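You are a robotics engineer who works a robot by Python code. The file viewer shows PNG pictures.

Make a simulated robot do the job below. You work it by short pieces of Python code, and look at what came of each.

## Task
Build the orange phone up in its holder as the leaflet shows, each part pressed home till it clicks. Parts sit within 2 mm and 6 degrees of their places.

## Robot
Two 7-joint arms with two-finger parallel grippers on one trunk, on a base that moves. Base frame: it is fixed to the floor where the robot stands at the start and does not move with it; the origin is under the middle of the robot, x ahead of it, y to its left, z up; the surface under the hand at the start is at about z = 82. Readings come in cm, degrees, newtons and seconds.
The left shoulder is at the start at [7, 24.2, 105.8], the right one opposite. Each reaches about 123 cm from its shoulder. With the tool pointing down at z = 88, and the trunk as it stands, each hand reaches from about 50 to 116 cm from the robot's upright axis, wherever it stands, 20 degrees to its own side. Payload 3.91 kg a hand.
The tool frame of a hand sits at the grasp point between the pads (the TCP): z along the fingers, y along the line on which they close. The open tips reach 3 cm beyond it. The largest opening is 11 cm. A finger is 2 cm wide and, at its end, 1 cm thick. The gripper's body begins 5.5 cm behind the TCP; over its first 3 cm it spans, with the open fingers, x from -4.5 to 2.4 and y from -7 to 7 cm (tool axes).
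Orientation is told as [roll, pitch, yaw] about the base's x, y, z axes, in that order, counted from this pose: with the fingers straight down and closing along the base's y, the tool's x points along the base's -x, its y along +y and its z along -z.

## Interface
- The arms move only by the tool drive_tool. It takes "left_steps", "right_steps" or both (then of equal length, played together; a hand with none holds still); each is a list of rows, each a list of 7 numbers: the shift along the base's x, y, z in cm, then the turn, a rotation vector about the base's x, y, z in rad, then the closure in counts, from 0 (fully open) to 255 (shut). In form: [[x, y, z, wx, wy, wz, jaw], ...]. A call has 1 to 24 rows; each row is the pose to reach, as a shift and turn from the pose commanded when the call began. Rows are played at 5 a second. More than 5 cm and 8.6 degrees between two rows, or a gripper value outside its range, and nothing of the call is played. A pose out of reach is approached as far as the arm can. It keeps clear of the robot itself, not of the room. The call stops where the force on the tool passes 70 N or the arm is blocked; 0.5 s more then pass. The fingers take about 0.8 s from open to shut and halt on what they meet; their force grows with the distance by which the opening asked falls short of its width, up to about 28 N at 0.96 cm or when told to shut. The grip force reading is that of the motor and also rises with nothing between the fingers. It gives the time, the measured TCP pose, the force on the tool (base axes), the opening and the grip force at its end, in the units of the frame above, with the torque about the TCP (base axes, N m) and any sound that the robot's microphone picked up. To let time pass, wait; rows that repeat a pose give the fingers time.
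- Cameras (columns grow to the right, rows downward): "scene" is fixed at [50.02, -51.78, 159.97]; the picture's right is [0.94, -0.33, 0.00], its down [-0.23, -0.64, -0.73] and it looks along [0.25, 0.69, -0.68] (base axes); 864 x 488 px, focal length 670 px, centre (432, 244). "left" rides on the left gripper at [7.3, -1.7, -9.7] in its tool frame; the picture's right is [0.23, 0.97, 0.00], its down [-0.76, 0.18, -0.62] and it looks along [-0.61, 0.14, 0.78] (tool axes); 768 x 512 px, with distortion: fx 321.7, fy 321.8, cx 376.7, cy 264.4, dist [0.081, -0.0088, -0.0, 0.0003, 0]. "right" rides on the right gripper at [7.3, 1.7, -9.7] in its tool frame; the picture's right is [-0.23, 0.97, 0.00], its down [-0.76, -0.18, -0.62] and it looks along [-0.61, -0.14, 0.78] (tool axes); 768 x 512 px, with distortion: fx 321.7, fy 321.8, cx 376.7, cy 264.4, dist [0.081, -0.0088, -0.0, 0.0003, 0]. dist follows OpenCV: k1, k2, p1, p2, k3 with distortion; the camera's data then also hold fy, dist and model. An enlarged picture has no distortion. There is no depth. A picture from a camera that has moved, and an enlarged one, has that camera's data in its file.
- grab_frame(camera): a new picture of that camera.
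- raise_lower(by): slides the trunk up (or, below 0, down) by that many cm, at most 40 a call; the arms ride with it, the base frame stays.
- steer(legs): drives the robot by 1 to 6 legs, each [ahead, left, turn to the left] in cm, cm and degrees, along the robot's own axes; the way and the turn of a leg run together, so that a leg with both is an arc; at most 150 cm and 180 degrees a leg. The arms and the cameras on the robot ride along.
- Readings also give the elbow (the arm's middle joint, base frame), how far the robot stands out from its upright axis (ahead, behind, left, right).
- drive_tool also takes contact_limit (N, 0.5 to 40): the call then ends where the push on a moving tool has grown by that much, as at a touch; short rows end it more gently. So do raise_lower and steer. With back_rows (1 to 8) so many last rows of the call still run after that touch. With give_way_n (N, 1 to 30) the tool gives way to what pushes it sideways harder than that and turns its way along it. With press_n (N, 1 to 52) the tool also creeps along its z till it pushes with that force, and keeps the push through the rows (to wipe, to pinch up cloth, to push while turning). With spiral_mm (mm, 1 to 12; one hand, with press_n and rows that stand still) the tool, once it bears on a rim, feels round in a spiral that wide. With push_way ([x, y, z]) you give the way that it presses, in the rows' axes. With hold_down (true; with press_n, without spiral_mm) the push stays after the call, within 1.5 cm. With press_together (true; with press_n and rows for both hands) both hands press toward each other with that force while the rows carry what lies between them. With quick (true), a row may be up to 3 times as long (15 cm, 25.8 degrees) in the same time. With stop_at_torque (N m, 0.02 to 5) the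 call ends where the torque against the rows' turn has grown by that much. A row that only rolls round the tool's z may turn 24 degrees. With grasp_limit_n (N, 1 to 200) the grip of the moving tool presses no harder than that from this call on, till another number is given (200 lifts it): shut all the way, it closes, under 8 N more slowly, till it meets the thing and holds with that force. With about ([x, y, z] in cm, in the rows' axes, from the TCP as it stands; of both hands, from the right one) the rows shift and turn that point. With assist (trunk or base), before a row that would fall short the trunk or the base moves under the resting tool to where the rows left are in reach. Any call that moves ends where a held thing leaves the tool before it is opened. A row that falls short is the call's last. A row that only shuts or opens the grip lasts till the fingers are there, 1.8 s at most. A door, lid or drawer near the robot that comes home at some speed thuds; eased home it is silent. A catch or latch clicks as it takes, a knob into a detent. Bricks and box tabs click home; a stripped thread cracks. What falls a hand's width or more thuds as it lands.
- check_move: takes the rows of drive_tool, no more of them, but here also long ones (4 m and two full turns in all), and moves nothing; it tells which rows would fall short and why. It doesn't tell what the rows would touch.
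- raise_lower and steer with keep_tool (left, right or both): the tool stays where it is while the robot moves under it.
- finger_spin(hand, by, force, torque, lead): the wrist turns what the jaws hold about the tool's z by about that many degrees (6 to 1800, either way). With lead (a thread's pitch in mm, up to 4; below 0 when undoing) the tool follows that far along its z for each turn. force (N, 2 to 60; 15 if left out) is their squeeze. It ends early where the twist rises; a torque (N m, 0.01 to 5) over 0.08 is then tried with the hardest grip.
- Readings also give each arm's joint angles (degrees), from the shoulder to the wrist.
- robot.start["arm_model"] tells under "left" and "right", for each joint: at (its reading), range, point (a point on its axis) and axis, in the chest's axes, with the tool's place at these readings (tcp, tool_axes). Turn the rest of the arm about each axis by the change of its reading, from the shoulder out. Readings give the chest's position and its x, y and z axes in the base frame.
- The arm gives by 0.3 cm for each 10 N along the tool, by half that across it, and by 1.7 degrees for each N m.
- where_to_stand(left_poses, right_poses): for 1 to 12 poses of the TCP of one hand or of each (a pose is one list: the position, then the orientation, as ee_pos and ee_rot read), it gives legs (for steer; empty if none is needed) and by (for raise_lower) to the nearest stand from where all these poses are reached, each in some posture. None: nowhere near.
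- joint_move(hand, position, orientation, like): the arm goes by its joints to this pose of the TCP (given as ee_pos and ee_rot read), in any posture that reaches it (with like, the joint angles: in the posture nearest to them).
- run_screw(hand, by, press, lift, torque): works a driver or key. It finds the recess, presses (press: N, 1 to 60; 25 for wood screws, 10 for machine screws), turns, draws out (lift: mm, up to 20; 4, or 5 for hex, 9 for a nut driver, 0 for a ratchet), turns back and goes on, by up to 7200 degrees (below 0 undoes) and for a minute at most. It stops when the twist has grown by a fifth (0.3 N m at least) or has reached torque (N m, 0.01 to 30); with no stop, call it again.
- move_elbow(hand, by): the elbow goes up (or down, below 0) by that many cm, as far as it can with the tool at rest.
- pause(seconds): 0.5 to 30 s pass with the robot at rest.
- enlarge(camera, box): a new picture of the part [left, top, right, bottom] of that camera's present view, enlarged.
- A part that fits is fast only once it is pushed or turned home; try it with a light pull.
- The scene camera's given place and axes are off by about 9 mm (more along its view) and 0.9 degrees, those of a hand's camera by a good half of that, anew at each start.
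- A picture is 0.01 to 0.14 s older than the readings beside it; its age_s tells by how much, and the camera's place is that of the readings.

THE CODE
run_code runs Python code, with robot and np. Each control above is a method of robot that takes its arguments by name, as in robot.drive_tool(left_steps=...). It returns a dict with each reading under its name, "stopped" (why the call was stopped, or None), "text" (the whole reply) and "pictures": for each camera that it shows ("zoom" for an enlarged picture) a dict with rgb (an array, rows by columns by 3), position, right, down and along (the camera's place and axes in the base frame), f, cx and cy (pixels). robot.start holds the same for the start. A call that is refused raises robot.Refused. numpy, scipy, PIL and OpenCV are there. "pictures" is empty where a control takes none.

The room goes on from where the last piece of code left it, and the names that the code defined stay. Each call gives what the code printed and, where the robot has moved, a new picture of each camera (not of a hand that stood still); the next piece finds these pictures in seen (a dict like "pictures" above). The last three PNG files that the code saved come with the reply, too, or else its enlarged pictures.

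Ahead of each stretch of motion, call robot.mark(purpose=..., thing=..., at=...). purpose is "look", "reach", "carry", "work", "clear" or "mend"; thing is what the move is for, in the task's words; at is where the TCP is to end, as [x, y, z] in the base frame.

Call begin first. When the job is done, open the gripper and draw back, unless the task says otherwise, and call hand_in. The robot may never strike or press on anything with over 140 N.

Request:
begin()

```text
The code runs in /workdir/runs/start0.
time_s: 0.0
left_ee_pos: [67.27, 34.99, 111.73]
left_ee_rot: [0.0, 0.1, 0.0]
left_wrist_force: [-0.1, -0.2, 0.2]
left_ft_torque: [-0.02, 0.02, 0.0]
left_finger_gap: 11.01
left_finger_force: 0.0
left_joint angles: [93.4, 59.6, -64.7, 110.9, 102.1, -115.3, 54.4]
left_elbow: [36.83, 69.16, 109.23]
right_ee_pos: [82.06, -33.73, 110.43]
right_ee_rot: [-0.1, 0.1, 0.0]
right_wrist_force: [0.0, 0.7, -0.4]
right_ft_torque: [0.0, -0.01, 0.01]
right_finger_gap: 10.98
right_finger_force: 0.0
right_joint angles: [91.6, 47.8, -65.4, 90.8, -88.8, 115.4, -136.6]
right_elbow: [45.81, -61.96, 108.19]
trunk travel left (down, up): [-50.3, 43.7]
robot x, y, heading: [-0.2, 0.07, -0.1]
stands out: [88.8, 27.0, 78.6, 71.6]
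chest position: [1.07, -0.01, 105.76]
chest axes: [[1.0, 0.0, -0.0095], [0.0, 1.0, -0.0004], [0.0095, 0.0004, 1.0]]
at 0 s; pictures: scene, right, left
```

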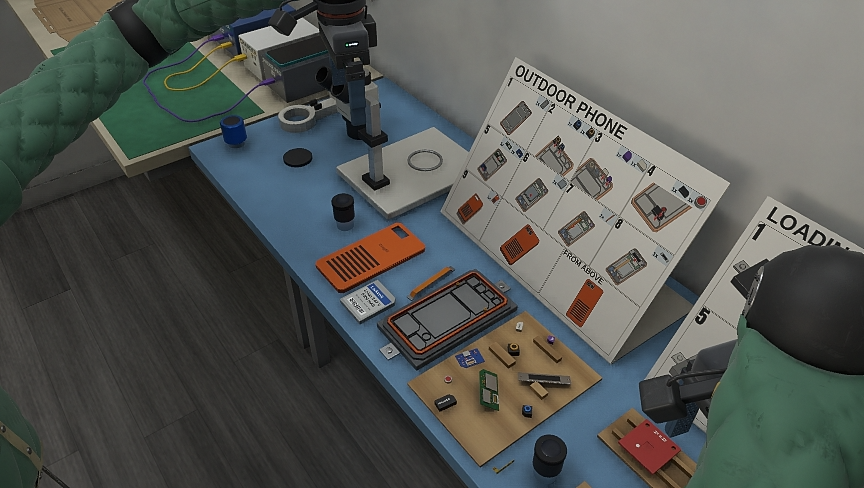

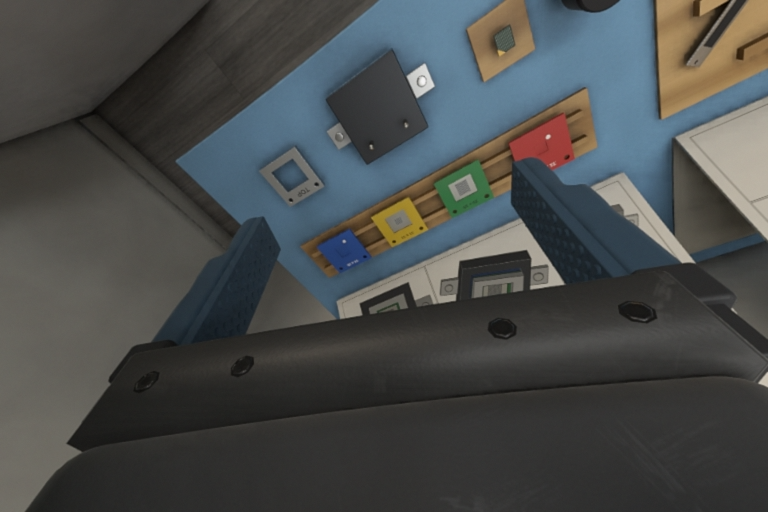

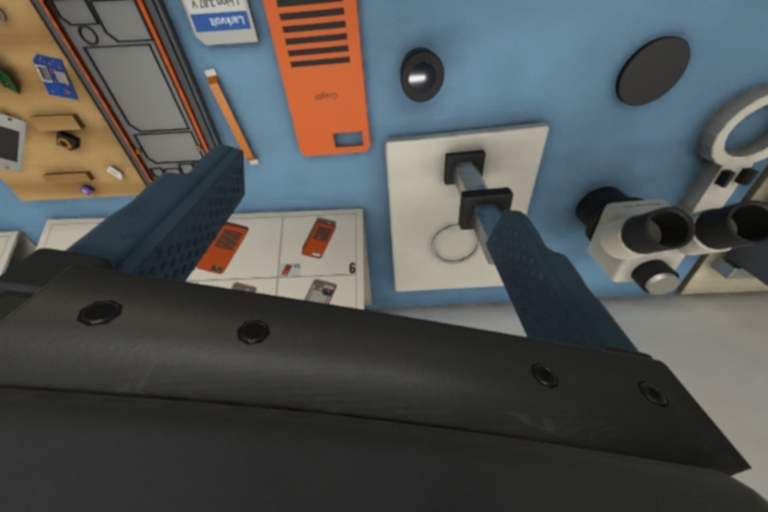

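```python
from PIL import Image
def zoom(cam, box, name):
    r = robot.enlarge(camera=cam, box=box)
    p = r['pictures']['zoom']
    Image.fromarray(p['rgb']).save(name)
    return p
p=zoom('scene',[440,50,740,370],'leaf.png')
print({k:v for k,v in p.items() if k!='rgb'}, p['rgb'].shape)
p=zoom('scene',[470,70,610,190],'leaf1.png')
p=zoom('scene',[570,125,720,245],'leaf2.png')
print(robot.start.keys())
```

```text
{'position': array([ 50.02, -51.78, 159.97]), 'right': array([ 0.9424, -0.3346,  0.    ]), 'down': array([-0.2271, -0.6395, -0.7345]), 'along': array([ 0.2457,  0.6921, -0.6786]), 'f': 1022.3, 'cx': 205.2, 'cy': 295.9, 'age_s': 0.043} (488, 864, 3)
dict_keys(['stopped', 'text', 'time_s', 'left_ee_pos', 'left_ee_rot', 'left_wrist_force', 'left_ft_torque', 'left_finger_gap', 'left_finger_force', 'left_joint angles', 'left_elbow', 'right_ee_pos', 'right_ee_rot', 'right_wrist_force', 'right_ft_torque', 'right_finger_gap', 'right_finger_force', 'right_joint angles', 'right_elbow', 'trunk travel left (down, up)', 'robot x, y, heading', 'stands out', 'chest position', 'chest axes', 'pictures', 'arm_model'])
at 0 s; pictures: leaf.png, leaf1.png, leaf2.png
```

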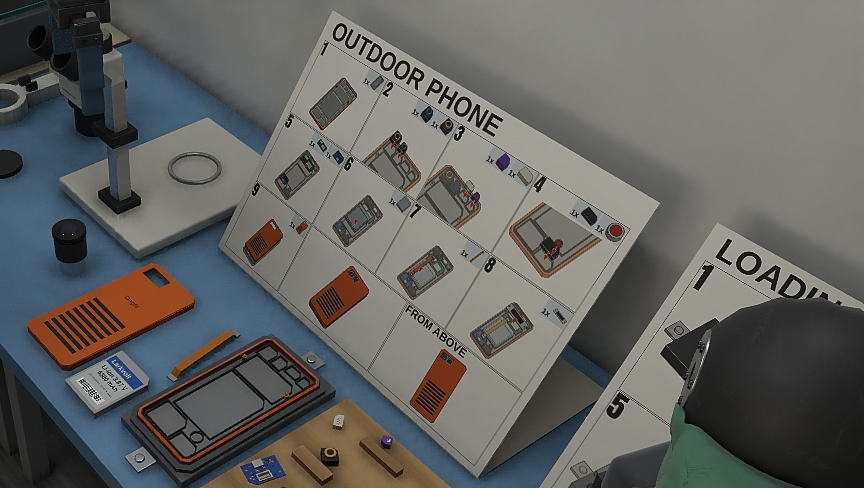

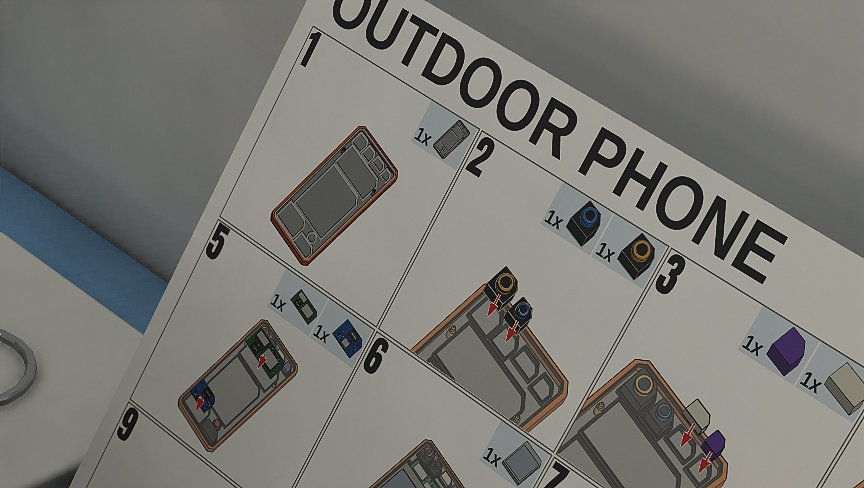

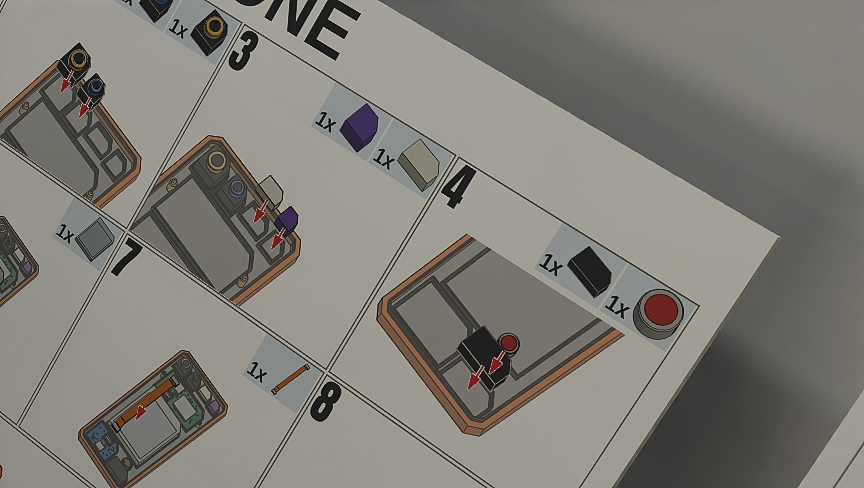

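```python
import cv2
def cam_of(p):
    return dict(pos=np.array(p['position'],float),R=np.array([p['right'],p['down'],p['along']],float),f=p['f'],cx=p['cx'],cy=p['cy'])
S0=robot.start['pictures']['scene']
print({k:v for k,v in S0.items() if k!='rgb'})
def Kmat(p): return np.array([[p['f'],0,p['cx']],[0,p['f'],p['cy']],[0,0,1.]])
def zraw(cam,box):
    return robot.enlarge(camera=cam, box=box)['pictures']['zoom']
# mosaic of scene at 6x
def mosaic(cam,x0,y0,x1,y1,sc=6,base=None,W=864,H=488):
    base=base or S0
    out=np.zeros((int((y1-y0)*sc),int((x1-x0)*sc),3),np.uint8)
    w=W/sc;h=H/sc
    A=np.array([[sc,0,-x0*sc],[0,sc,-y0*sc],[0,0,1.]])
    y=y0
    while y<y1:
        x=x0
        while x<x1:
            xx=min(x,W-w); yy=min(y,H-h)
            p=zraw(cam,[xx,yy,xx+w,yy+h])
            Hm=A@Kmat(base)@np.linalg.inv(Kmat(p))
            im=cv2.warpPerspective(p['rgb'],Hm,out.shape[1::-1],flags=cv2.INTER_LINEAR)
            m=cv2.warpPerspective(np.full(p['rgb'].shape[:2],255,np.uint8),Hm,out.shape[1::-1])==255
            out[m]=im[m]
            x+=w-4
        y+=h-4
    return out,A
LM,LA=mosaic('scene',436,50,740,370)
# leaflet corners in scene px
c=np.array([[516,57.5],[730,181],[611,363],[441,211]],np.float32)
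cm=(c-[436,50])*6
Hh=cv2.getPerspectiveTransform(cm.astype(np.float32),np.array([[0,0],[2100,0],[2100,1560],[0,1560]],np.float32))
LR=cv2.warpPerspective(LM,Hh,(2100,1560),flags=cv2.INTER_CUBIC)
Image.fromarray(LR).resize((1400,1040)).save('a.png')
```

```text
{'position': array([ 50.02, -51.78, 159.97]), 'right': array([ 0.9424, -0.3346,  0.    ]), 'down': array([-0.2271, -0.6395, -0.7345]), 'along': array([ 0.2457,  0.6921, -0.6786]), 'f': 670.4, 'cx': 432.0, 'cy': 244.0, 'age_s': 0.043}
at 0 s; pictures: a.png
```

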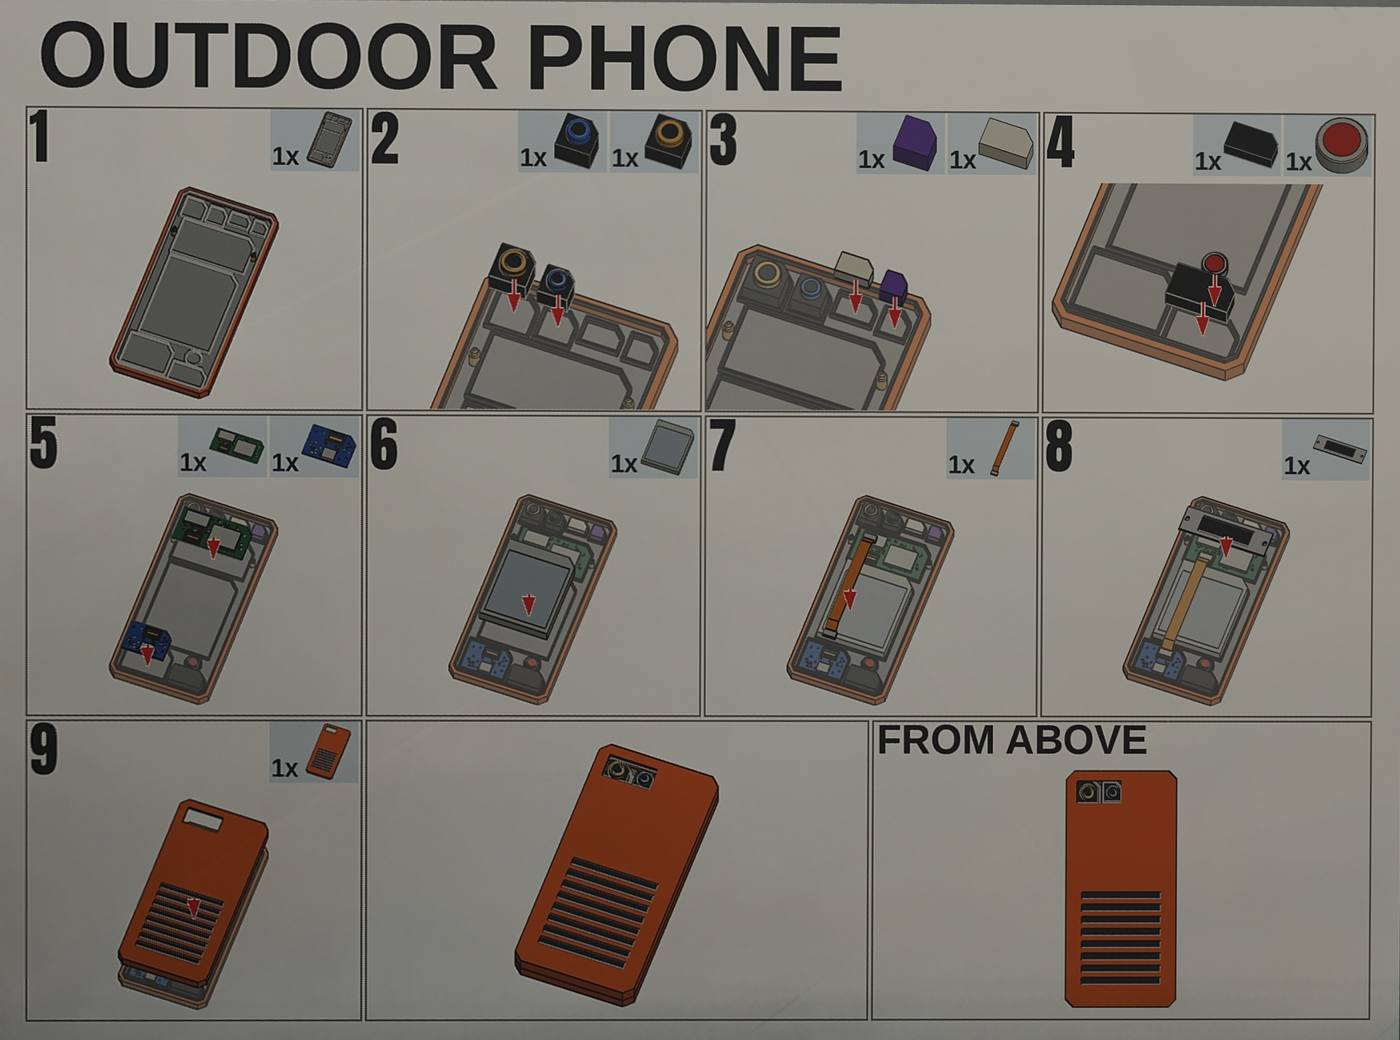

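```python
def bright(im,g=0.7):
    return (255*(im/255.)**g).astype(np.uint8)
Image.fromarray(bright(LR[160:620,540:2080])).save('a.png')
Image.fromarray(bright(LR[620:1080,30:1060])).resize((1545,690),Image.LANCZOS).save('b.png')
Image.fromarray(bright(LR[620:1080,1050:2080])).resize((1545,690),Image.LANCZOS).save('c.png')
```

```text
at 0 s; pictures: a.png, b.png, c.png
```

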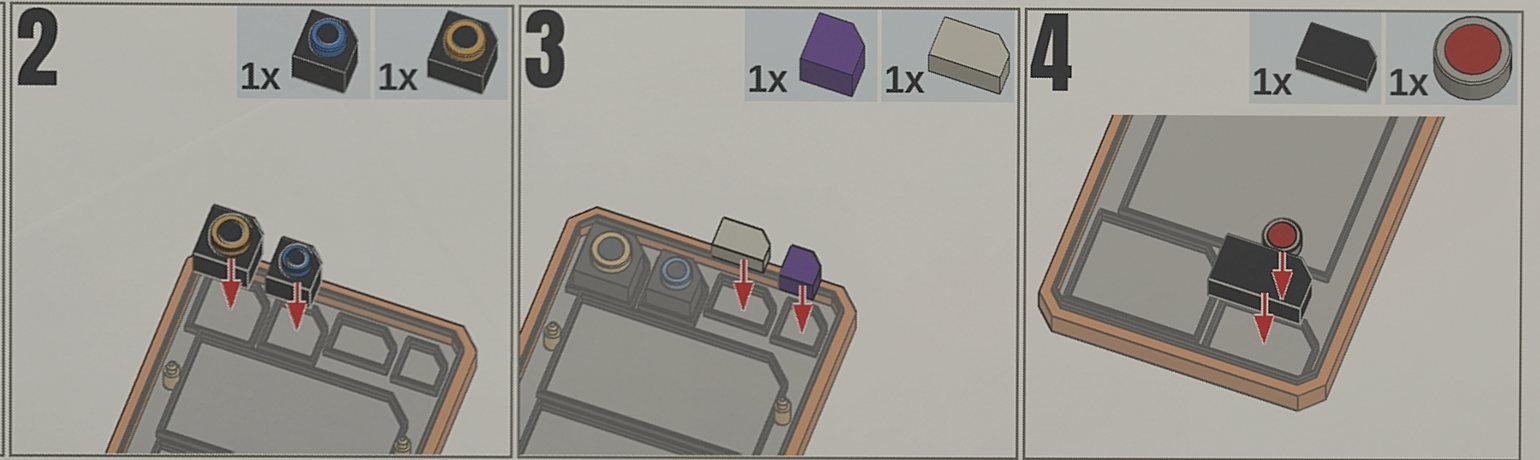

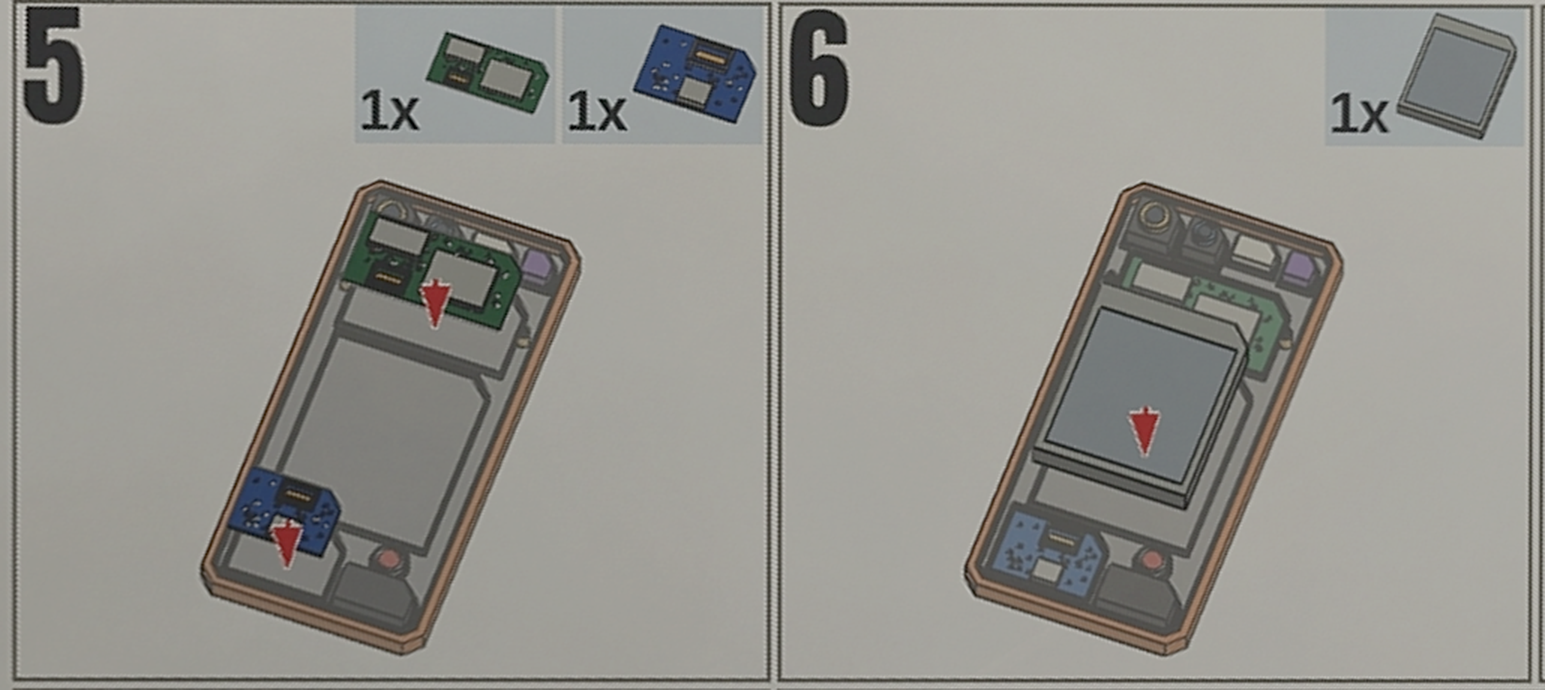

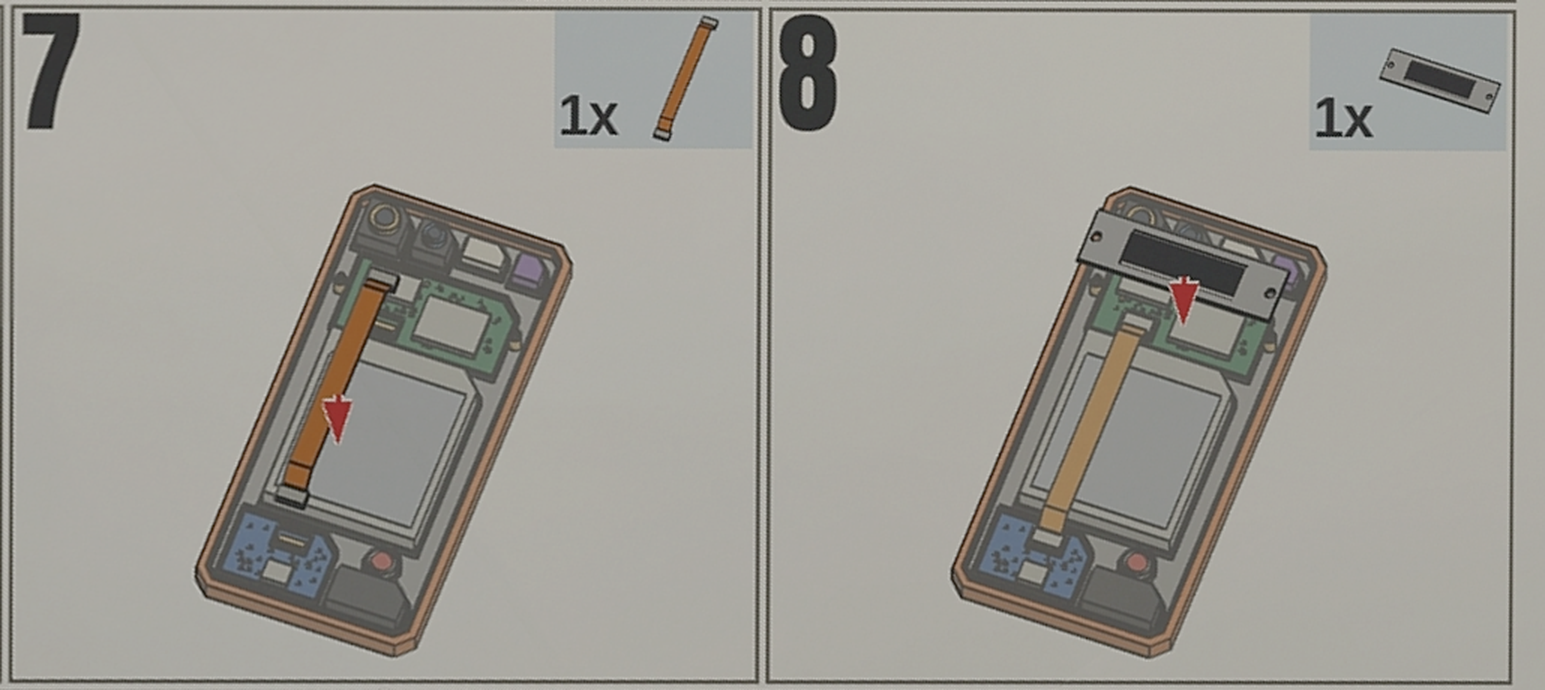

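```python
WM,WA=mosaic('scene',305,210,615,480)
Image.fromarray(bright(WM[0:1000,0:1320])).save('a.png')
Image.fromarray(bright(WM[580:1560,580:1800])).save('b.png')
def ortho(img,Kimg,p,x0,x1,y0,y1,z,sc=30):
    # top view: columns = -y, rows = -x
    c=cam_of(p)
    M=np.array([[0,-1/sc,x1-c['pos'][0]],[-1/sc,0,y1-c['pos'][1]],[0,0,z-c['pos'][2]]])
    Hm=Kimg@c['R']@M
    return cv2.warpPerspective(img,Hm,(int((y1-y0)*sc),int((x1-x0)*sc)),flags=cv2.INTER_LINEAR|cv2.WARP_INVERSE_MAP)
def grid(im,x0,x1,y0,y1,sc,step=5):
    im=im.copy()
    for x in np.arange(np.ceil(x0/step)*step,x1,step):
        r=int((x1-x)*sc); cv2.line(im,(0,r),(12,r),(255,255,0),1); cv2.putText(im,'%g'%x,(14,r+4),0,0.45,(255,255,0),1)
        for y in np.arange(np.ceil(y0/step)*step,y1,step):
            cc=int((y1-y)*sc); cv2.drawMarker(im,(cc,r),(255,255,0),0,5,1)
    for y in np.arange(np.ceil(y0/step)*step,y1,step):
        cc=int((y1-y)*sc); cv2.line(im,(cc,0),(cc,12),(255,255,0),1); cv2.putText(im,'%g'%y,(cc-8,26),0,0.45,(255,255,0),1)
    return im
O=ortho(WM,WA@Kmat(S0),S0,55,90,-20,35,82,26)
Image.fromarray(grid(bright(O),55,90,-20,35,26)).save('c.png')
```

```text
at 0 s; pictures: a.png, b.png, c.png
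```

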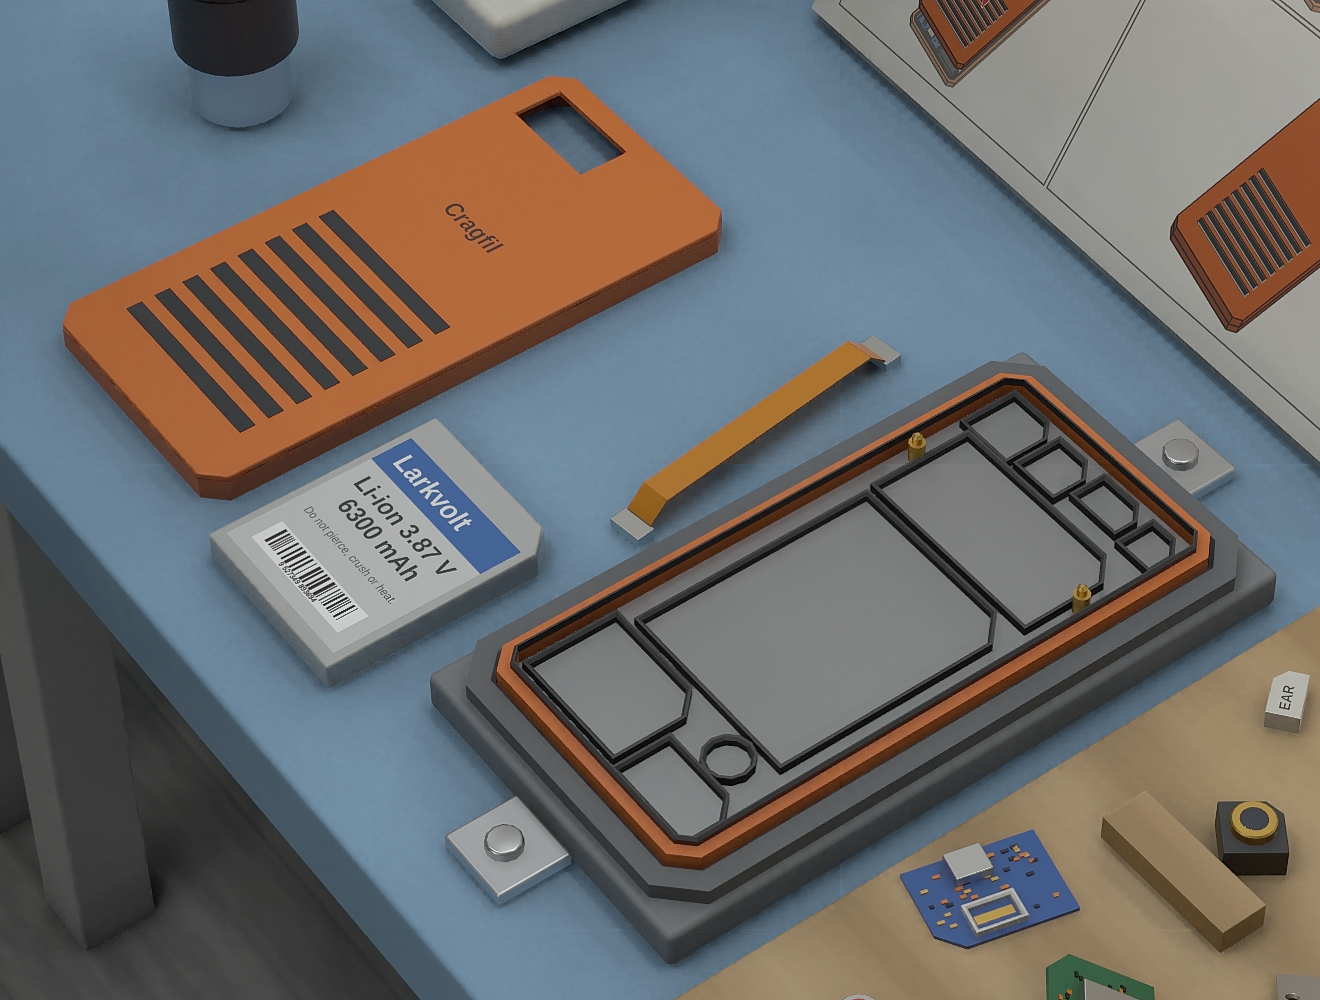

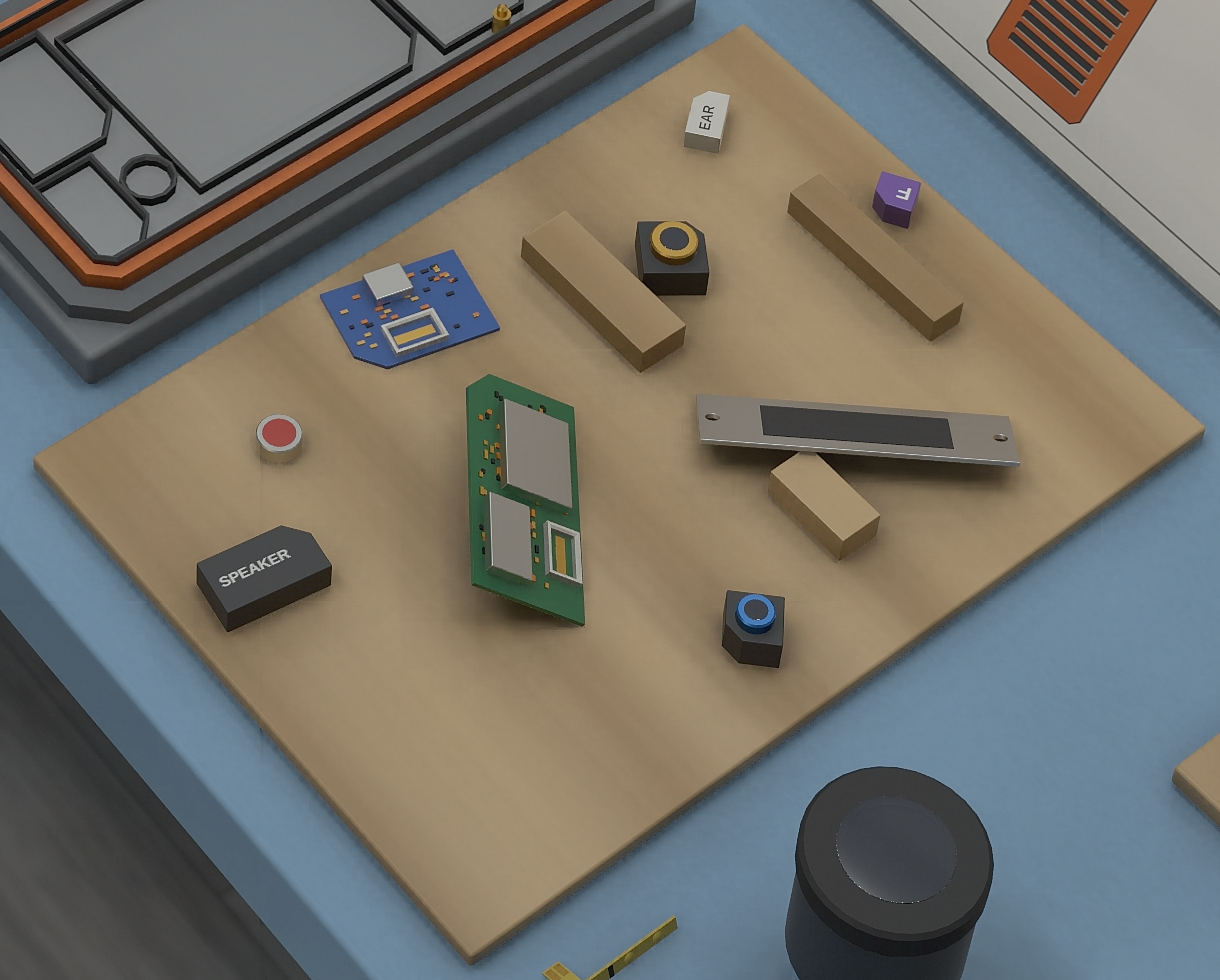

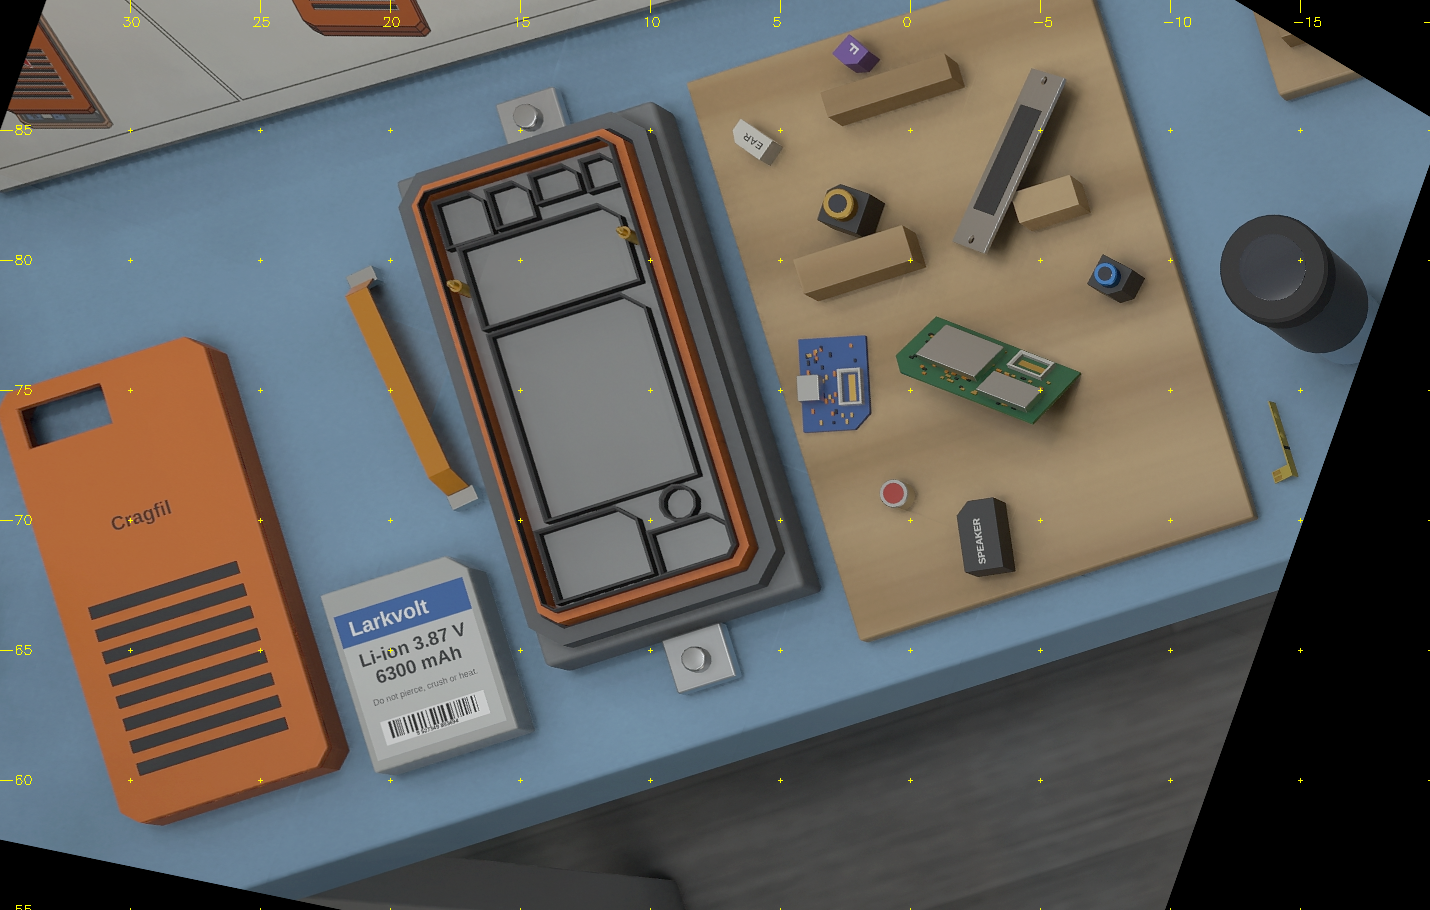

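```python
L0=robot.start['pictures']['left']; R0=robot.start['pictures']['right']
print({k:v for k,v in L0.items() if k!='rgb'})
print({k:v for k,v in R0.items() if k!='rgb'})
p=zoom('left',[0,0,300,200],'a.png');print({k:v for k,v in p.items() if k!='rgb'}, p['rgb'].shape)
p=zoom('left',[0,40,150,140],'b.png');print({k:v for k,v in p.items() if k!='rgb'})
p=zoom('right',[600,0,768,125],'c.png');print({k:v for k,v in p.items() if k!='rgb'})
print(robot.start['arm_model'])
```

```text
{'position': array([ 59.93,  33.33, 121.51]), 'right': array([-0.2268,  0.974 ,  0.0015]), 'down': array([0.7631, 0.1767, 0.6217]), 'along': array([ 0.6052,  0.1422, -0.7833]), 'f': 321.7, 'cx': 376.7, 'cy': 264.4, 'fy': 321.8, 'dist': array([ 0.081 , -0.0088, -0.    ,  0.0003,  0.    ]), 'model': 'radial', 'age_s': 0.038}
{'position': array([ 74.58, -32.03, 120.21]), 'right': array([ 0.2248,  0.9744, -0.0011]), 'down': array([ 0.763 , -0.1753,  0.6222]), 'along': array([ 0.606 , -0.1407, -0.7828]), 'f': 321.7, 'cx': 376.7, 'cy': 264.4, 'fy': 321.8, 'dist': array([ 0.081 , -0.0088, -0.    ,  0.0003,  0.    ]), 'model': 'radial', 'age_s': 0.041}
{'position': array([ 59.93,  33.33, 121.51]), 'right': array([-0.2268,  0.974 ,  0.0015]), 'down': array([0.7631, 0.1767, 0.6217]), 'along': array([ 0.6052,  0.1422, -0.7833]), 'f': 856.1, 'cx': 943.8, 'cy': 670.1, 'age_s': 0.038} (512, 768, 3)
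{'position': array([ 59.93,  33.33, 121.51]), 'right': array([-0.2268,  0.974 ,  0.0015]), 'down': array([0.7631, 0.1767, 0.6217]), 'along': array([ 0.6052,  0.1422, -0.7833]), 'f': 1703.1, 'cx': 1864.5, 'cy': 1116.7, 'age_s': 0.038}
{'position': array([ 74.58, -32.03, 120.21]), 'right': array([ 0.2248,  0.9744, -0.0011]), 'down': array([ 0.763 , -0.1753,  0.6222]), 'along': array([ 0.606 , -0.1407, -0.7828]), 'f': 1382.2, 'cx': -829.6, 'cy': 1058.3, 'age_s': 0.041}
{'left': {'at': [93.39, 59.6, -64.68, 110.9, 102.14, -115.28, 54.38], 'range': [[-66.0, 170.0], [-23.0, 147.0], [-147.0, 147.0], [2.0, 144.0], [-164.0, 164.0], [-115.0, 115.0], [-172.0, 172.0]], 'point': [[6.0, 15.54, 0.14], [6.0, 24.21, 0.14], [14.19, 38.2, 0.71], [36.08, 69.15, 3.82], [47.11, 59.79, 11.54], [64.74, 34.83, 26.33], [64.83, 34.84, 20.83]], 'axis': [[0.0, -1.0, -0.0004], [-0.0686, -0.0004, 0.9976], [-0.5049, -0.8625, -0.0351], [0.4299, -0.216, -0.8766], [-0.5191, 0.7352, -0.4358], [-0.8126, -0.5826, -0.015], [-0.0179, -0.0008, 0.9998]], 'slides': [False, False, False, False, False, False, False], 'tcp': [65.08, 34.85, 7.34], 'tool_axes': [[-0.9998, -0.0003, -0.0179], [-0.0003, 1.0, 0.0008], [0.0179, 0.0008, -0.9998]]}, 'right': {'at': [91.61, 47.85, -65.44, 90.83, -88.79, 115.39, -136.58], 'range': [[-66.0, 170.0], [-23.0, 147.0], [-147.0, 147.0], [2.0, 144.0], [-164.0, 164.0], [-115.0, 115.0], [-172.0, 172.0]], 'point': [[6.0, -15.63, 0.13], [6.0, -24.29, 0.12], [16.88, -36.32, 0.53], [44.71, -62.12, 3.11], [57.59, -54.92, 10.26], [79.6, -33.84, 25.21], [79.7, -33.84, 19.71]], 'axis': [[0.0, -1.0, -0.0004], [0.0376, 0.0004, -0.9993], [0.6707, -0.7413, 0.0249], [-0.342, -0.2793, 0.8972], [0.6484, 0.621, 0.4405], [-0.6872, 0.7264, -0.0124], [0.018, -0.0001, -0.9998]], 'slides': [False, False, False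, False, False, False, False], 'tcp': [79.94, -33.84, 6.21], 'tool_axes': [[-0.9998, 0.0, -0.018], [0.0, 1.0, -0.0001], [0.018, -0.0001, -0.9998]]}}
at 0 s; pictures: a.png, b.png, c.png
```

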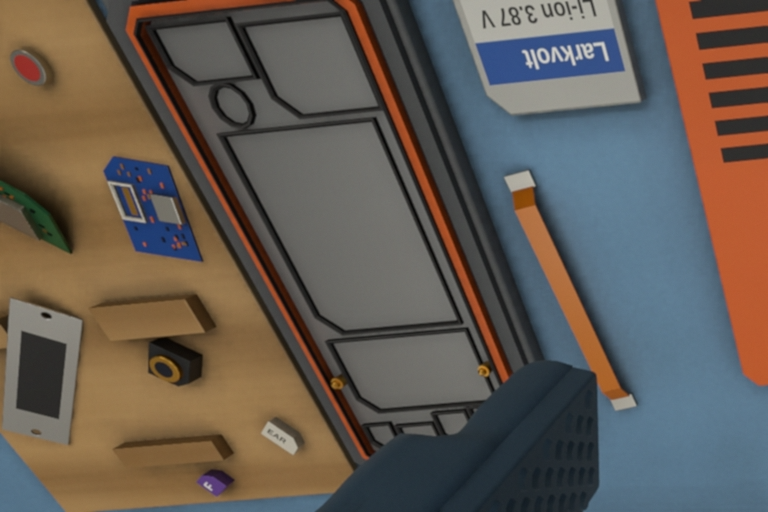

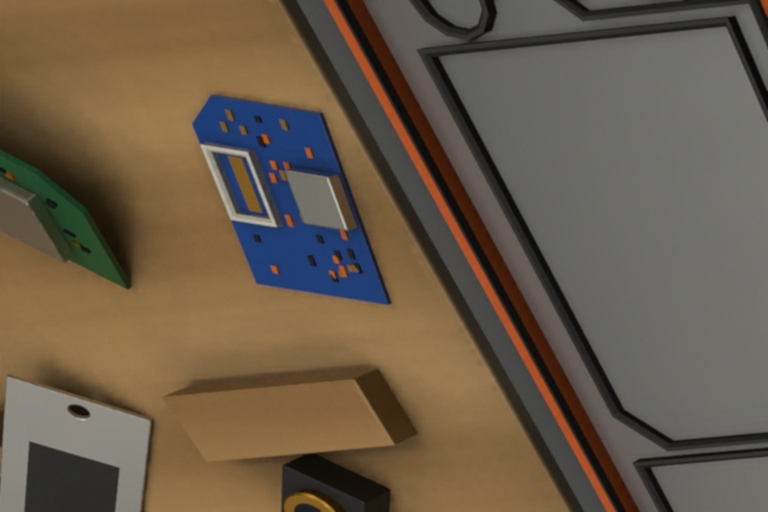

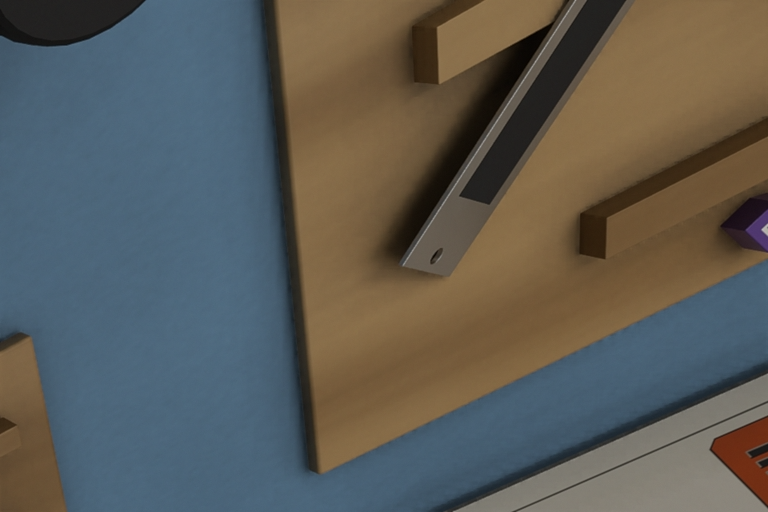

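```python
from scipy.spatial.transform import Rotation as Rot
from scipy.optimize import least_squares
def crop(img,x0,y0,x1,y1,s=4,step=20,g=0.6):
    c=cv2.resize(bright(img[y0:y1,x0:x1],g),None,fx=s,fy=s,interpolation=cv2.INTER_CUBIC)
    for x in range(-(-x0//step)*step,x1,step):
        X=int((x-x0+.5)*s); cv2.line(c,(X,0),(X,8),(255,255,0),1); cv2.putText(c,str(x),(X-14,20),0,0.38,(255,255,0),1)
        for y in range(-(-y0//step)*step,y1,step):
            cv2.circle(c,(X,int((y-y0+.5)*s)),1,(255,255,0),-1)
    for y in range(-(-y0//step)*step,y1,step):
        Y=int((y-y0+.5)*s); cv2.line(c,(0,Y),(8,Y),(255,255,0),1); cv2.putText(c,str(y),(10,Y+4),0,0.38,(255,255,0),1)
    return c
def save(im,n): Image.fromarray(im).save(n)
save(crop(WM,1190,650,1530,900,4),'a.png')
save(crop(WM,890,340,1290,660,3),'b.png')
save(np.hstack([crop(WM,1280,1150,1400,1270,5),crop(WM,760,1095,930,1215,5)]),'c.png')
```

```text
at 0 s; pictures: a.png, b.png, c.png
```

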